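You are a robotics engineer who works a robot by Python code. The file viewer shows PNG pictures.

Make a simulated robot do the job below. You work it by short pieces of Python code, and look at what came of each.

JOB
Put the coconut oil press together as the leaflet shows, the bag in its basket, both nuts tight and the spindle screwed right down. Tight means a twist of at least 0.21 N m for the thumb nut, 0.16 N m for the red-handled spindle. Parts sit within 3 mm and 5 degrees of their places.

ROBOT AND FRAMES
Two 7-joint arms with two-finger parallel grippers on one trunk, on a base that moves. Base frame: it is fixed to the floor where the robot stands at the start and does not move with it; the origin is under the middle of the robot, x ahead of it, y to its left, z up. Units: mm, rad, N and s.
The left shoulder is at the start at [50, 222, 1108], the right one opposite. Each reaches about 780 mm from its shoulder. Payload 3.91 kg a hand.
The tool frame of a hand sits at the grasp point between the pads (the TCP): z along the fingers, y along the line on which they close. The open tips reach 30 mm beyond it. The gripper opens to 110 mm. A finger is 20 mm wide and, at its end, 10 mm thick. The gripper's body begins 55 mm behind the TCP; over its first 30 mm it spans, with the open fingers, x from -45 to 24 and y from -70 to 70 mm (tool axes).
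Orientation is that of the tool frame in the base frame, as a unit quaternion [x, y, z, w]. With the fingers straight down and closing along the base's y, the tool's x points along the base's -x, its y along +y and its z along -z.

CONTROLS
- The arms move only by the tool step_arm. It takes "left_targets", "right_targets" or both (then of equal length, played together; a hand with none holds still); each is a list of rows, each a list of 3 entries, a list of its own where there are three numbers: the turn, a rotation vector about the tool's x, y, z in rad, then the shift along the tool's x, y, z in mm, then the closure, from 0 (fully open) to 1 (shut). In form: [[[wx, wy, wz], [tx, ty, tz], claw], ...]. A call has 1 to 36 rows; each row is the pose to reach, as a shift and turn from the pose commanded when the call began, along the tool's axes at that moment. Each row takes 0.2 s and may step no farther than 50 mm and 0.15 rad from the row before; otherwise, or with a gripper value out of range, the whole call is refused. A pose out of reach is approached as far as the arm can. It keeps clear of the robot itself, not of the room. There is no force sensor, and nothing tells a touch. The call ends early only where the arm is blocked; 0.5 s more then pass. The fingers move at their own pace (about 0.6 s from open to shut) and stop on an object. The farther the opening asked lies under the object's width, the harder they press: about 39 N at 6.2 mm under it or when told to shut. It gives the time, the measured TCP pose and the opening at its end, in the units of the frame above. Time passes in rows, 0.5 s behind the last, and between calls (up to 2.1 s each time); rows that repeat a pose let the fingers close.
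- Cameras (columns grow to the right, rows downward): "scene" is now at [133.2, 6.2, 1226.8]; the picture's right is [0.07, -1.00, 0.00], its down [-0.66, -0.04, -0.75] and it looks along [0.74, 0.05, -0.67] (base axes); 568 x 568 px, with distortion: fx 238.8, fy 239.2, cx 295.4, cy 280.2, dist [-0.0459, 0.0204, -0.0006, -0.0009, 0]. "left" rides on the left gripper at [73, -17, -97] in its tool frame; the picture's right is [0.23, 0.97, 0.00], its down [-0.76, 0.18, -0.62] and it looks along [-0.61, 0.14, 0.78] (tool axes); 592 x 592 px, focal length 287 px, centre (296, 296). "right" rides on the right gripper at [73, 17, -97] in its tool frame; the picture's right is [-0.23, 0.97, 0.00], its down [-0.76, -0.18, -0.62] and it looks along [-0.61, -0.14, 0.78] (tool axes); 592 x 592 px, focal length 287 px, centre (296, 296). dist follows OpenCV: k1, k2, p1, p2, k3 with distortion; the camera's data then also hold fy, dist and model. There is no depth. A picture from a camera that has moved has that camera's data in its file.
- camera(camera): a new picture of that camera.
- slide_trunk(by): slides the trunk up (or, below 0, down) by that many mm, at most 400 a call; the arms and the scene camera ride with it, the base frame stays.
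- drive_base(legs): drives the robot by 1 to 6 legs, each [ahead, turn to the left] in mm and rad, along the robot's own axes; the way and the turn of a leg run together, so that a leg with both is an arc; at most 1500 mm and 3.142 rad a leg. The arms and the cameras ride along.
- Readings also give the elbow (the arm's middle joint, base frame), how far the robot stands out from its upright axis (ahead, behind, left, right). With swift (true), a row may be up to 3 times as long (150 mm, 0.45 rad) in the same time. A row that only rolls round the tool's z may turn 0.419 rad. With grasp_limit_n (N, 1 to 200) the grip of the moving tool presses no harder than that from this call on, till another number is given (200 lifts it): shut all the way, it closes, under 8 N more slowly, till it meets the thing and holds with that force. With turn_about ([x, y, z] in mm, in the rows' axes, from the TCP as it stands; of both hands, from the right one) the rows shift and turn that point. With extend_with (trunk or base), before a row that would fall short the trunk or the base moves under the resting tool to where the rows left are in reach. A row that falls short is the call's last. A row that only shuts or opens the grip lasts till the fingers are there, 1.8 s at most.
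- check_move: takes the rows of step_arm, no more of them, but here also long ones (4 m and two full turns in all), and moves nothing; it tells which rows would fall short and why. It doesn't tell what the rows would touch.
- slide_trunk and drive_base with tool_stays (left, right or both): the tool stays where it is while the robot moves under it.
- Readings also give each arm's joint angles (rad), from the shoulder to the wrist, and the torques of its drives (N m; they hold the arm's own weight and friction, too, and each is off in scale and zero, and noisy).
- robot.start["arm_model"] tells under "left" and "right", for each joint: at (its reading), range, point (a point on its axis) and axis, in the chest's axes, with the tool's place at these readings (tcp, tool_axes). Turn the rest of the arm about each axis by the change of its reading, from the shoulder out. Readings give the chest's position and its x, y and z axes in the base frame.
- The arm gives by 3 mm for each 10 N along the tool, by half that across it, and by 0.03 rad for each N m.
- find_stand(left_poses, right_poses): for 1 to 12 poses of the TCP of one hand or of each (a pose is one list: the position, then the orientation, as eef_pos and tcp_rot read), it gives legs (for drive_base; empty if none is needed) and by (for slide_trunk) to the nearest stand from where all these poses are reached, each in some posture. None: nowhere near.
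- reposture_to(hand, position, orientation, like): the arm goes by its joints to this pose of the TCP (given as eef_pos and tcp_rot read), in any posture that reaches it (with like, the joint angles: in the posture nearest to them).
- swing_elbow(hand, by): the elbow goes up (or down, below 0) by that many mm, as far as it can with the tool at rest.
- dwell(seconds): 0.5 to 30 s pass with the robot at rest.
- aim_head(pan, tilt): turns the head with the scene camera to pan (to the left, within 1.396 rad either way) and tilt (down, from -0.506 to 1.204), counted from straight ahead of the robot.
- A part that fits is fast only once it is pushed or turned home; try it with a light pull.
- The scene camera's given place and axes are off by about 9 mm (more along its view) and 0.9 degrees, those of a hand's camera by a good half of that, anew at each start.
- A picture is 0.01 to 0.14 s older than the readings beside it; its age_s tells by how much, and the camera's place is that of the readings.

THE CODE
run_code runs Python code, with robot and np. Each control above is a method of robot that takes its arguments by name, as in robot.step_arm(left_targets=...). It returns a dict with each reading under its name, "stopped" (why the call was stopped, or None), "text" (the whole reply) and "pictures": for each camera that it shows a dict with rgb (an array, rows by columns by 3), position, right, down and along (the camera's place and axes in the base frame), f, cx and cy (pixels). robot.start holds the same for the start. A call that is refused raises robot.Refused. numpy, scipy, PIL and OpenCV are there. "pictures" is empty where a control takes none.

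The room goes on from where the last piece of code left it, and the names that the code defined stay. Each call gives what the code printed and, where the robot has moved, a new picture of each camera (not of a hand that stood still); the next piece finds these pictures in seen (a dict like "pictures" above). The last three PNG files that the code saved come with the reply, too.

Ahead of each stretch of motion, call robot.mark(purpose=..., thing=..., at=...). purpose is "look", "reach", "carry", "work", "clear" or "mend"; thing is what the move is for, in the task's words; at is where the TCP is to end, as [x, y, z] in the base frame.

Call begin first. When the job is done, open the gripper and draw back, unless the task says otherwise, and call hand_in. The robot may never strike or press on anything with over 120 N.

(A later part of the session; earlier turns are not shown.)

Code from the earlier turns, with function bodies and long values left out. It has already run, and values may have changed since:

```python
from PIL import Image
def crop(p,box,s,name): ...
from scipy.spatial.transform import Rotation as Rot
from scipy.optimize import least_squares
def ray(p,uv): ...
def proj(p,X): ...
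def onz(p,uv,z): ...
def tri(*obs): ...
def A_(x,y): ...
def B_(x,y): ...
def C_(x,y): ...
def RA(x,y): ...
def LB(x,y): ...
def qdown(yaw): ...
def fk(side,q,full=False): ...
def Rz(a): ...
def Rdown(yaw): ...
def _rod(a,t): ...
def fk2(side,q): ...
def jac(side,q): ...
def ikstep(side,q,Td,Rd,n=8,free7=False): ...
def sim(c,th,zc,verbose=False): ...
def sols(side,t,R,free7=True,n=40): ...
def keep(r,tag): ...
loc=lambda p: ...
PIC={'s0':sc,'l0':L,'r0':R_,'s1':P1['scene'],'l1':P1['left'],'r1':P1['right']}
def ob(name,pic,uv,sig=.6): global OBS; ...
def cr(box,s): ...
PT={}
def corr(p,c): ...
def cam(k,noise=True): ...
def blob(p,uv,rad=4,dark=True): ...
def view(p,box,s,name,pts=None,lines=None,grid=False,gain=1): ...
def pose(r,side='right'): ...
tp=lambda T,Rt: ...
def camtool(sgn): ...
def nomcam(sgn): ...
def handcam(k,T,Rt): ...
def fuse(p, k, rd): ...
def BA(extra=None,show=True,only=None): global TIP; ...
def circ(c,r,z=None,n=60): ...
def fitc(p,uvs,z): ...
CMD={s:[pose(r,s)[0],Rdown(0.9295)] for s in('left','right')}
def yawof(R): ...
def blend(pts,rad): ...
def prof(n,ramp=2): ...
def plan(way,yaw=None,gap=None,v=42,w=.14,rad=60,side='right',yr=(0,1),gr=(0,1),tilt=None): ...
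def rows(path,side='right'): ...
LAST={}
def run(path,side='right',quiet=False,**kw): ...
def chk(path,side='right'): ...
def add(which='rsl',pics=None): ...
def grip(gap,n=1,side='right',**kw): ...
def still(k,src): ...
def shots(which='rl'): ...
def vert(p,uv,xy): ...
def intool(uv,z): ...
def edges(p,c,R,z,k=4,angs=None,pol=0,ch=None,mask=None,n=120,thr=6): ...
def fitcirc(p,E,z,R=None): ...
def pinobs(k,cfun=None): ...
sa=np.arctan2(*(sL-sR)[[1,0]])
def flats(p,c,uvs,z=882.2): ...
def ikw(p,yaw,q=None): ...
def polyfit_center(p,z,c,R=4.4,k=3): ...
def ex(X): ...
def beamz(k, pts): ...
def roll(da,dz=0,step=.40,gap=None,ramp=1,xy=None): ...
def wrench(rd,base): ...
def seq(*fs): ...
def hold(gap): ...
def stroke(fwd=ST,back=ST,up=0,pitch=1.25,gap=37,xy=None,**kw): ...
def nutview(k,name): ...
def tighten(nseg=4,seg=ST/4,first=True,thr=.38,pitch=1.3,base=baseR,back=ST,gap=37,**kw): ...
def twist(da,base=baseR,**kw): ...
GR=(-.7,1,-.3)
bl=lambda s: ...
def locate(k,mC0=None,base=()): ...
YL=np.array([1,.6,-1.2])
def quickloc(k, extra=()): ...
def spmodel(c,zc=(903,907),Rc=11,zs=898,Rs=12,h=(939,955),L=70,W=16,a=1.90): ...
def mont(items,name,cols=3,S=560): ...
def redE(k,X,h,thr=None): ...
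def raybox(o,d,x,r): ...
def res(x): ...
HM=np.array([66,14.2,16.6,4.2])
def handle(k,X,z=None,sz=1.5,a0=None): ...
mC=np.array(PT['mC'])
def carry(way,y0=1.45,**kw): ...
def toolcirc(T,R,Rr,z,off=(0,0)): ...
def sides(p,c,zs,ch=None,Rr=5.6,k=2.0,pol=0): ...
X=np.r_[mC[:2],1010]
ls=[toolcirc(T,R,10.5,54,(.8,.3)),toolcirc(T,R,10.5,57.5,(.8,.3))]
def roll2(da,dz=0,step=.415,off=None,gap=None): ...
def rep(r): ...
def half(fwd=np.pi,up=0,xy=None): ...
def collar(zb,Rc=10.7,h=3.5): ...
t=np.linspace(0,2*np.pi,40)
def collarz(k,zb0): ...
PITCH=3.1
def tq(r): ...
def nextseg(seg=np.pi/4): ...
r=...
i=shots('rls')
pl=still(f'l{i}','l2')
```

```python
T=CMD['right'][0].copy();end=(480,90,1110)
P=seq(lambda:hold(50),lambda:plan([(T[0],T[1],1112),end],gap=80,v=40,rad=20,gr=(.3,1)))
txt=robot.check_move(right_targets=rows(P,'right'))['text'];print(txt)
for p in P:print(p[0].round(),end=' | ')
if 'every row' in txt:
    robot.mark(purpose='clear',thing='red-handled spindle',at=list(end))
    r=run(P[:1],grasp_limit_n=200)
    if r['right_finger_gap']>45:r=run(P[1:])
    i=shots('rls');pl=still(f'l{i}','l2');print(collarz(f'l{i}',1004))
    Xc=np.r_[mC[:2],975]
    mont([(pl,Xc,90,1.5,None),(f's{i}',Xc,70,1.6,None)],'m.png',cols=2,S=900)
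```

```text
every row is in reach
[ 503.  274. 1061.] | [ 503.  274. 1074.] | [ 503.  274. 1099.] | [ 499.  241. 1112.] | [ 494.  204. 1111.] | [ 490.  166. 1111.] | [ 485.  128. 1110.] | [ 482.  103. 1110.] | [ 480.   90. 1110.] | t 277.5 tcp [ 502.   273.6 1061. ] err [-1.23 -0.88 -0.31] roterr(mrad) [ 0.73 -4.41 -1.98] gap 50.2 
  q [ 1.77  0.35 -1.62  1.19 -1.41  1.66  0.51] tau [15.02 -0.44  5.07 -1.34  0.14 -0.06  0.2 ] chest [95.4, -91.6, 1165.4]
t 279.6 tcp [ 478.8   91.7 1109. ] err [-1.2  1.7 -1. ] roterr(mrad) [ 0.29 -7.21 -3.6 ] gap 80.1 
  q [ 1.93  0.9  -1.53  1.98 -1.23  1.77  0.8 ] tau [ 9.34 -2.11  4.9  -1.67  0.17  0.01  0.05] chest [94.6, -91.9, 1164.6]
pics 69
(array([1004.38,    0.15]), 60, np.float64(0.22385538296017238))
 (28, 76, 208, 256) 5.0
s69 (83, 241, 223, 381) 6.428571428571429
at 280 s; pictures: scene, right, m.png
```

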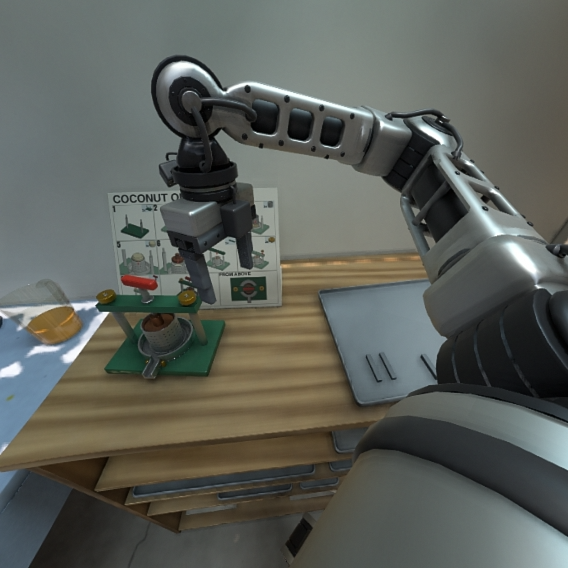

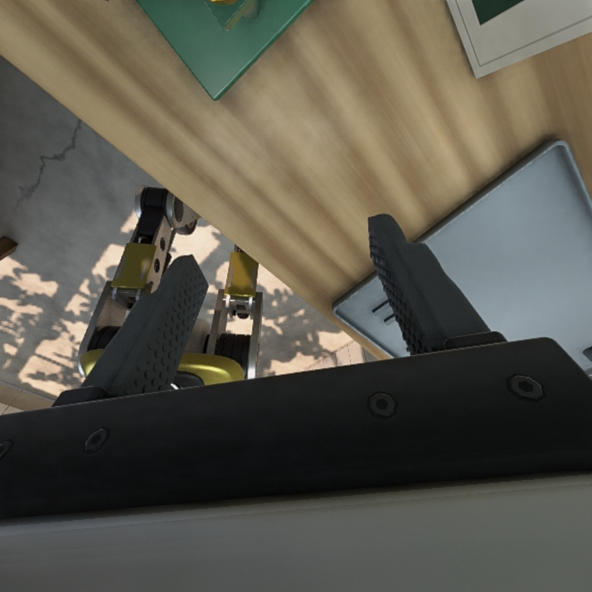

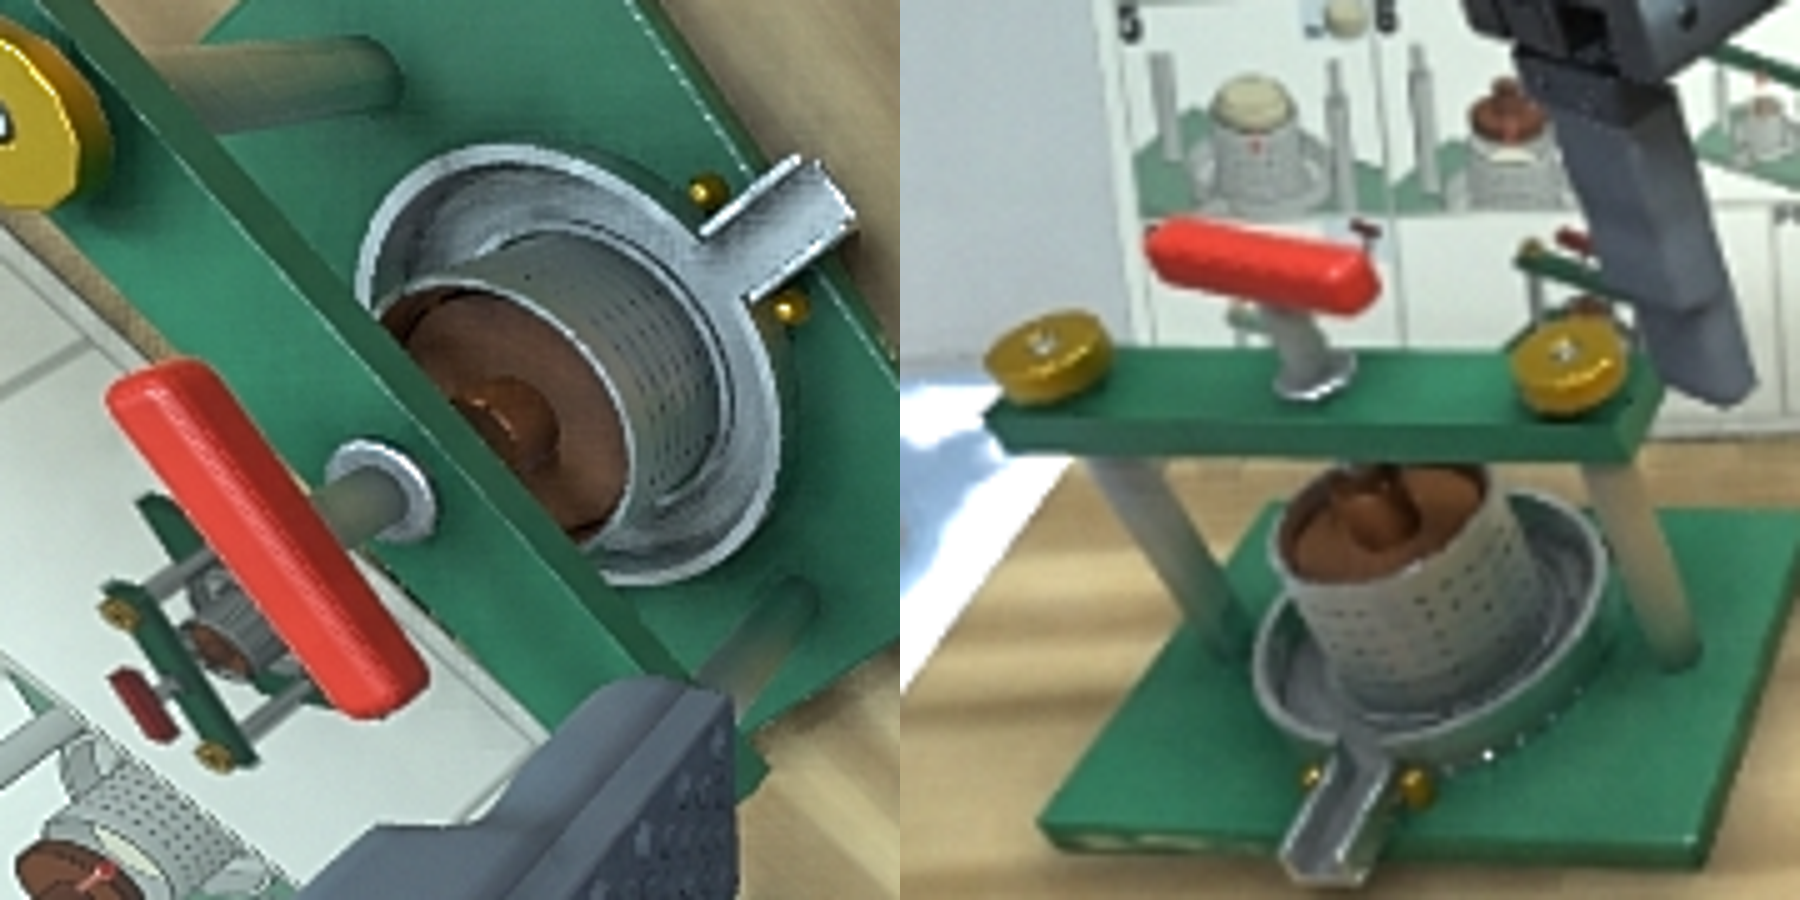

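```python
pl=still('l69','l2');ps=cam('s69')
O=[]
for p,h in((pl,30),(ps,15)):
    E=redE(p,np.r_[mC[:2],1046],h);O.append((p['position'],np.array([ray(p,uv)[1] for uv in E])))
s=least_squares(lambda x:np.r_[np.concatenate([raybox(o,d,x,x[7]) for o,d in O])/.7,(x[4:]-HM)/1,(x[:2]-mC[:2])/.5],np.r_[mC[:2],1046,1.5,HM],loss='soft_l1');print('handle',s.x,'beam dir',sa)
Xc=np.r_[mC[:2],1003]
ref=[np.array([PT[n] for n in PT if n.startswith('pin')])]
mont([(pl,Xc,16,1.6,None),(pl,Xc,16,1.6,collar(1002.5,10.5,4)),('s69',Xc,12,1.6,None),(still('l55','l2'),np.r_[mC[:2],930],80,1.5,ref),(pl,np.r_[mC[:2],930],80,1.5,ref),('s69',Xc,12,1.6,collar(1002.5,10.5,4))],'m.png',cols=3)
for k in('l55','l69'):
    p=still(k,'l2');g=dict(rgb=(PIC[k]['rgb']@YL)[:,:,None]);print(k,[blob(g,blob(g,proj(p,PT[n])[0],4,False),3,False).round(2) for n in PT if n.startswith('pinF')])
```

```text
handle [ 503.47  274.05 1046.86    1.44   66.56   15.09   16.37    5.04] beam dir 1.675311957029039
 (89, 156, 121, 188) 17.5
 (89, 156, 121, 188) 17.5
s69 (135, 288, 159, 312) 23.333333333333332
 (54, 76, 214, 236) 3.5
 (54, 76, 214, 236) 3.5
s69 (135, 288, 159, 312) 23.333333333333332
l55 [array([184.34, 137.35]), array([167.37, 113.84])]
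l69 [array([184.64, 137.42]), array([167.65, 113.95])]
at 280 s; pictures: m.png
```

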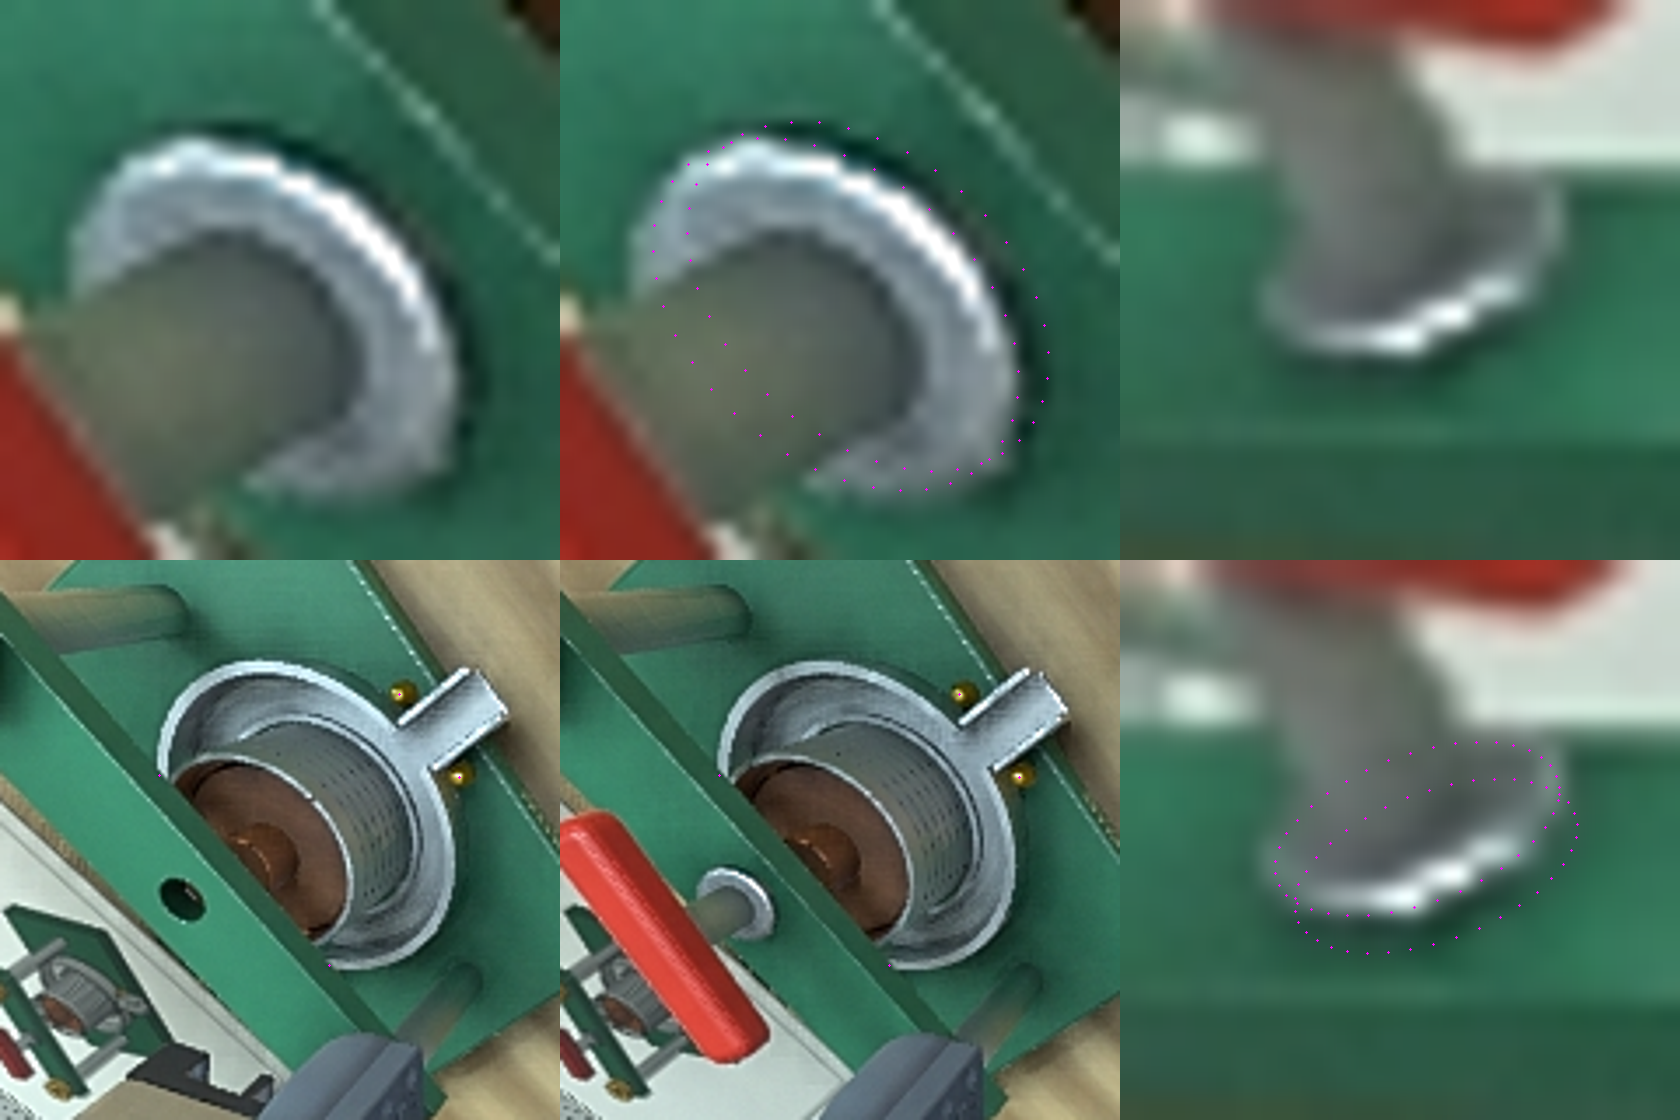

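```python
def crop(k,box,S,rot=0,gain=1.3):
    im=Image.fromarray(np.clip(PIC[k]['rgb']*gain,0,255).astype('uint8')).crop(box).resize((S,S),Image.LANCZOS).rotate(rot);return im
M=Image.new('RGB',(1800,1200))
M.paste(crop('r6',(440,145,540,245),600,90,1.6),(0,0))
M.paste(crop('r63',(440,30,530,120),600,90,1.4),(600,0))
M.paste(crop('r66',(50,100,140,190),600,-90,1.6),(1200,0))
M.paste(crop('s69',(138,298,170,330),600,0,2.0),(0,600))
M.paste(crop('l69',(108,140,152,184),600,0,2.2),(600,600))
M.paste(crop('r67',(250,150,320,220),600,0,2.2),(1200,600))
M.save('m.png')
ps=cam('s69');pl=still('l69','l2')
def ring(R_,z):return np.c_[mC[0]+R_*np.cos(t),mC[1]+R_*np.sin(t),np.full(40,z)]
ls=[ring(9,966),ring(5,968.5)]
mont([('s69',np.r_[mC[:2],968],14,2.2,ls),(pl,np.r_[mC[:2],966],20,2.2,ls),('r67',np.r_[mC[:2],966],35,2.2,ls)],'a.png')
print({k:v for k,v in PT.items() if 'pl' in k.lower() or 'stem' in k.lower()})
```

```text
Traceback (most recent call last):
  File "code117", line 9, in <module>
    M.paste(crop('r67',(250,150,320,220),600,0,2.2),(1200,600))
            ~~~~^^^^^^^^^^^^^^^^^^^^^^^^^^^^^^^^^^^
  File "code117", line 2, in crop
    im=Image.fromarray(np.clip(PIC[k]['rgb']*gain,0,255).astype('uint8')).crop(box).resize((S,S),Image.LANCZOS).rotate(rot);return im
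                               ~~~^^^
KeyError: 'r67'
at 280 s; pictures: none, as the robot has not moved
```

```python
M.paste(crop('r68',(265,150,335,220),600,0,2.5),(1200,600))
M.save('m.png')
ps=cam('s69');pl=still('l69','l2')
def ring(R_,z):return np.c_[mC[0]+R_*np.cos(t),mC[1]+R_*np.sin(t),np.full(40,z)]
ls=[ring(9,966),ring(5,968.5)]
mont([('s69',np.r_[mC[:2],968],14,2.2,ls),(pl,np.r_[mC[:2],966],20,2.2,ls),('s55',np.r_[mC[:2],968],14,2.2,ls)],'a.png')
print({k:v for k,v in PT.items() if 'pl' in k.lower() or 'stem' in k.lower()})
```

```text
s69 (140, 299, 168, 327) 20.0
 (101, 144, 141, 184) 14.0
s55 (139, 297, 167, 325) 20.0
{'plungtop': array([ 693.01, -422.49,  900.01]), 'hspL': array([413.25, 272.2 , 940.78]), 'sspL': array([412.51, 272.07, 896.12])}
at 280 s; pictures: m.png, a.png
```

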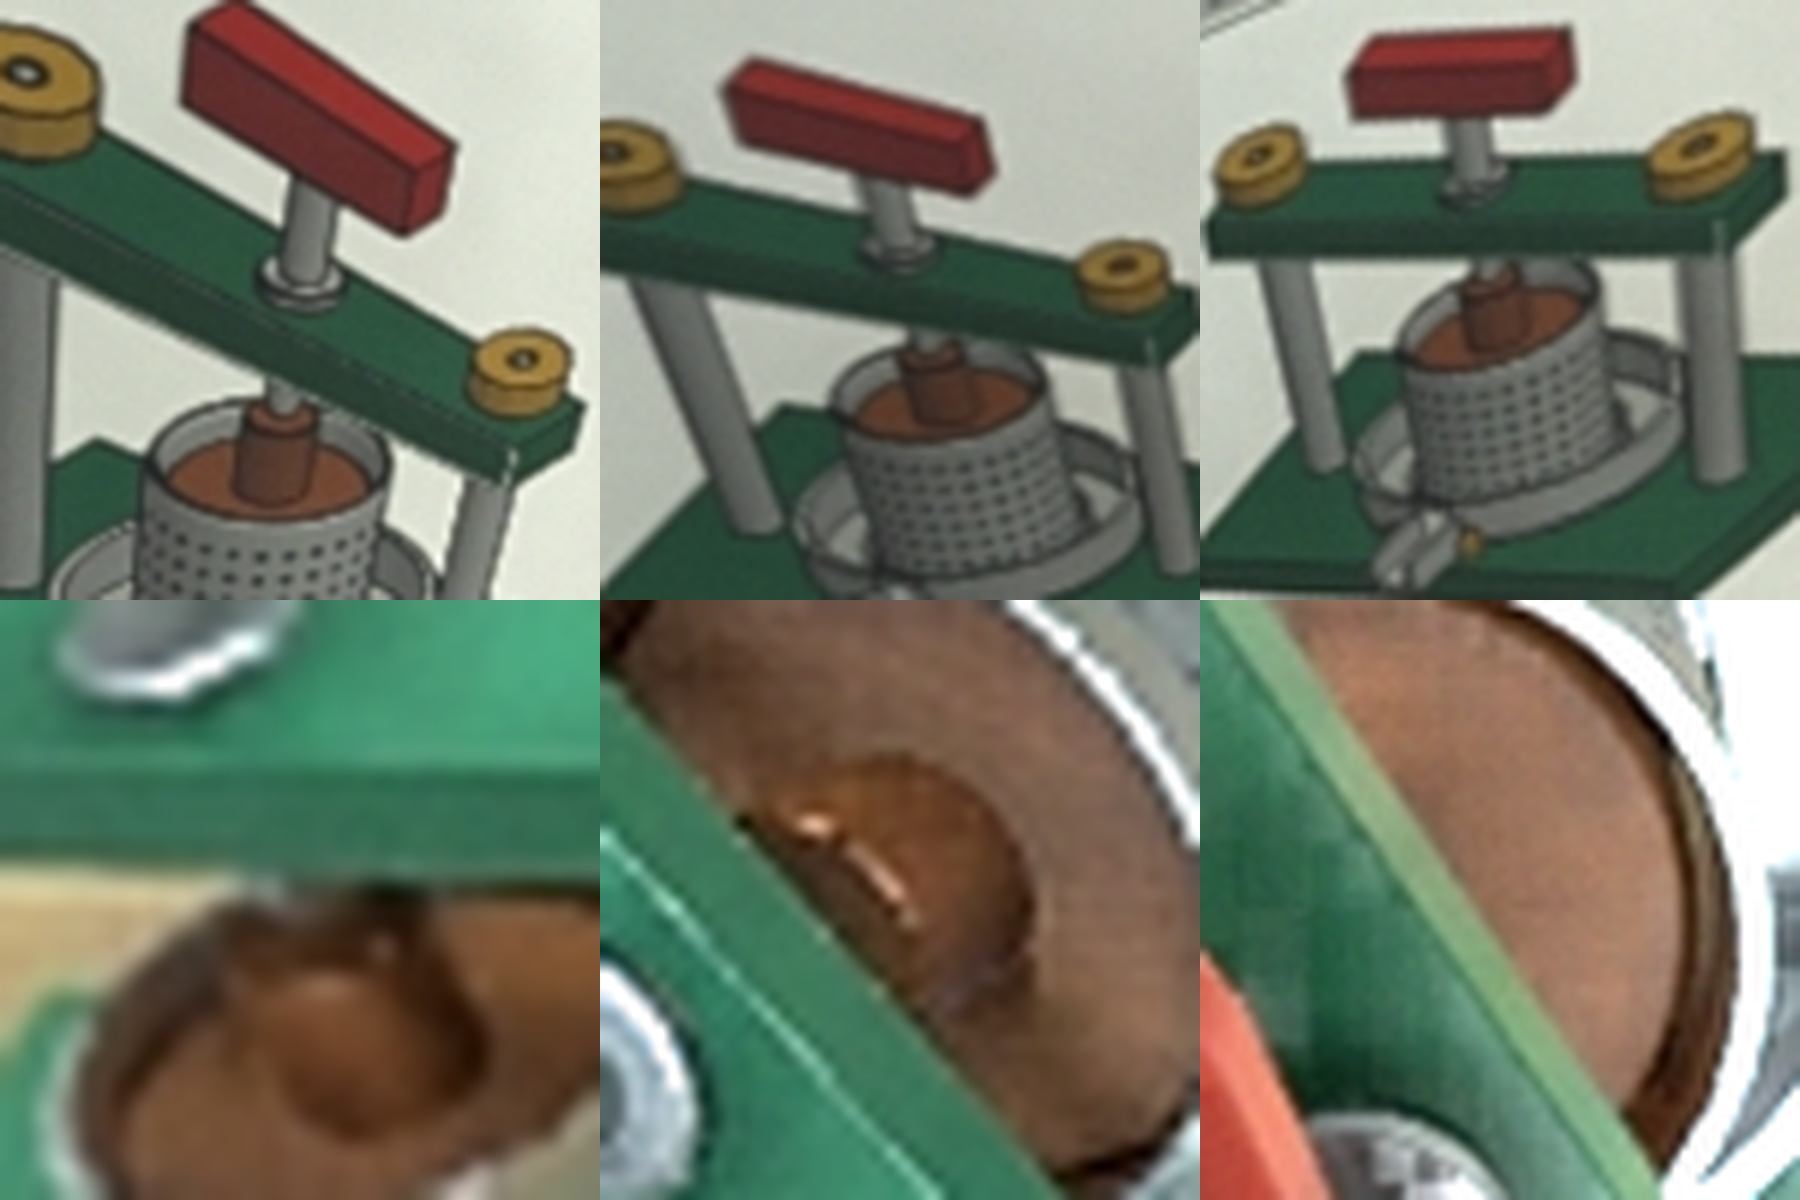

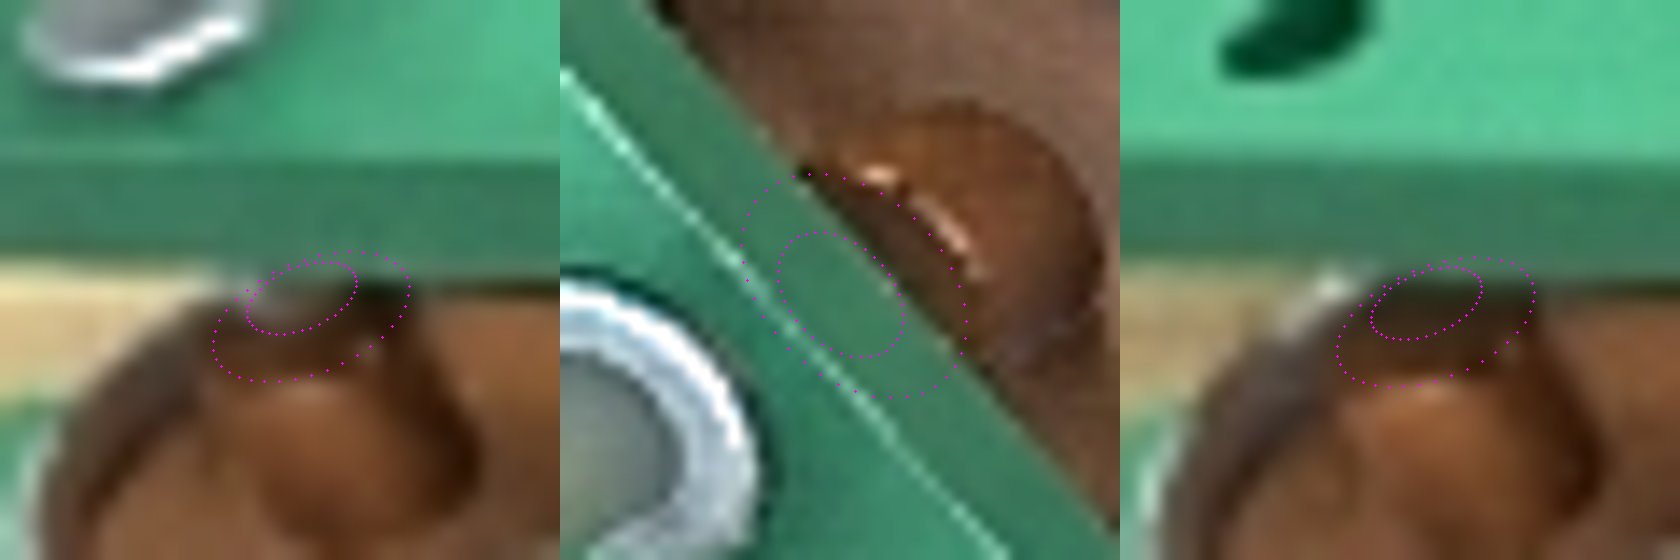

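Request:
hand_in()

```text
Handed in.
```

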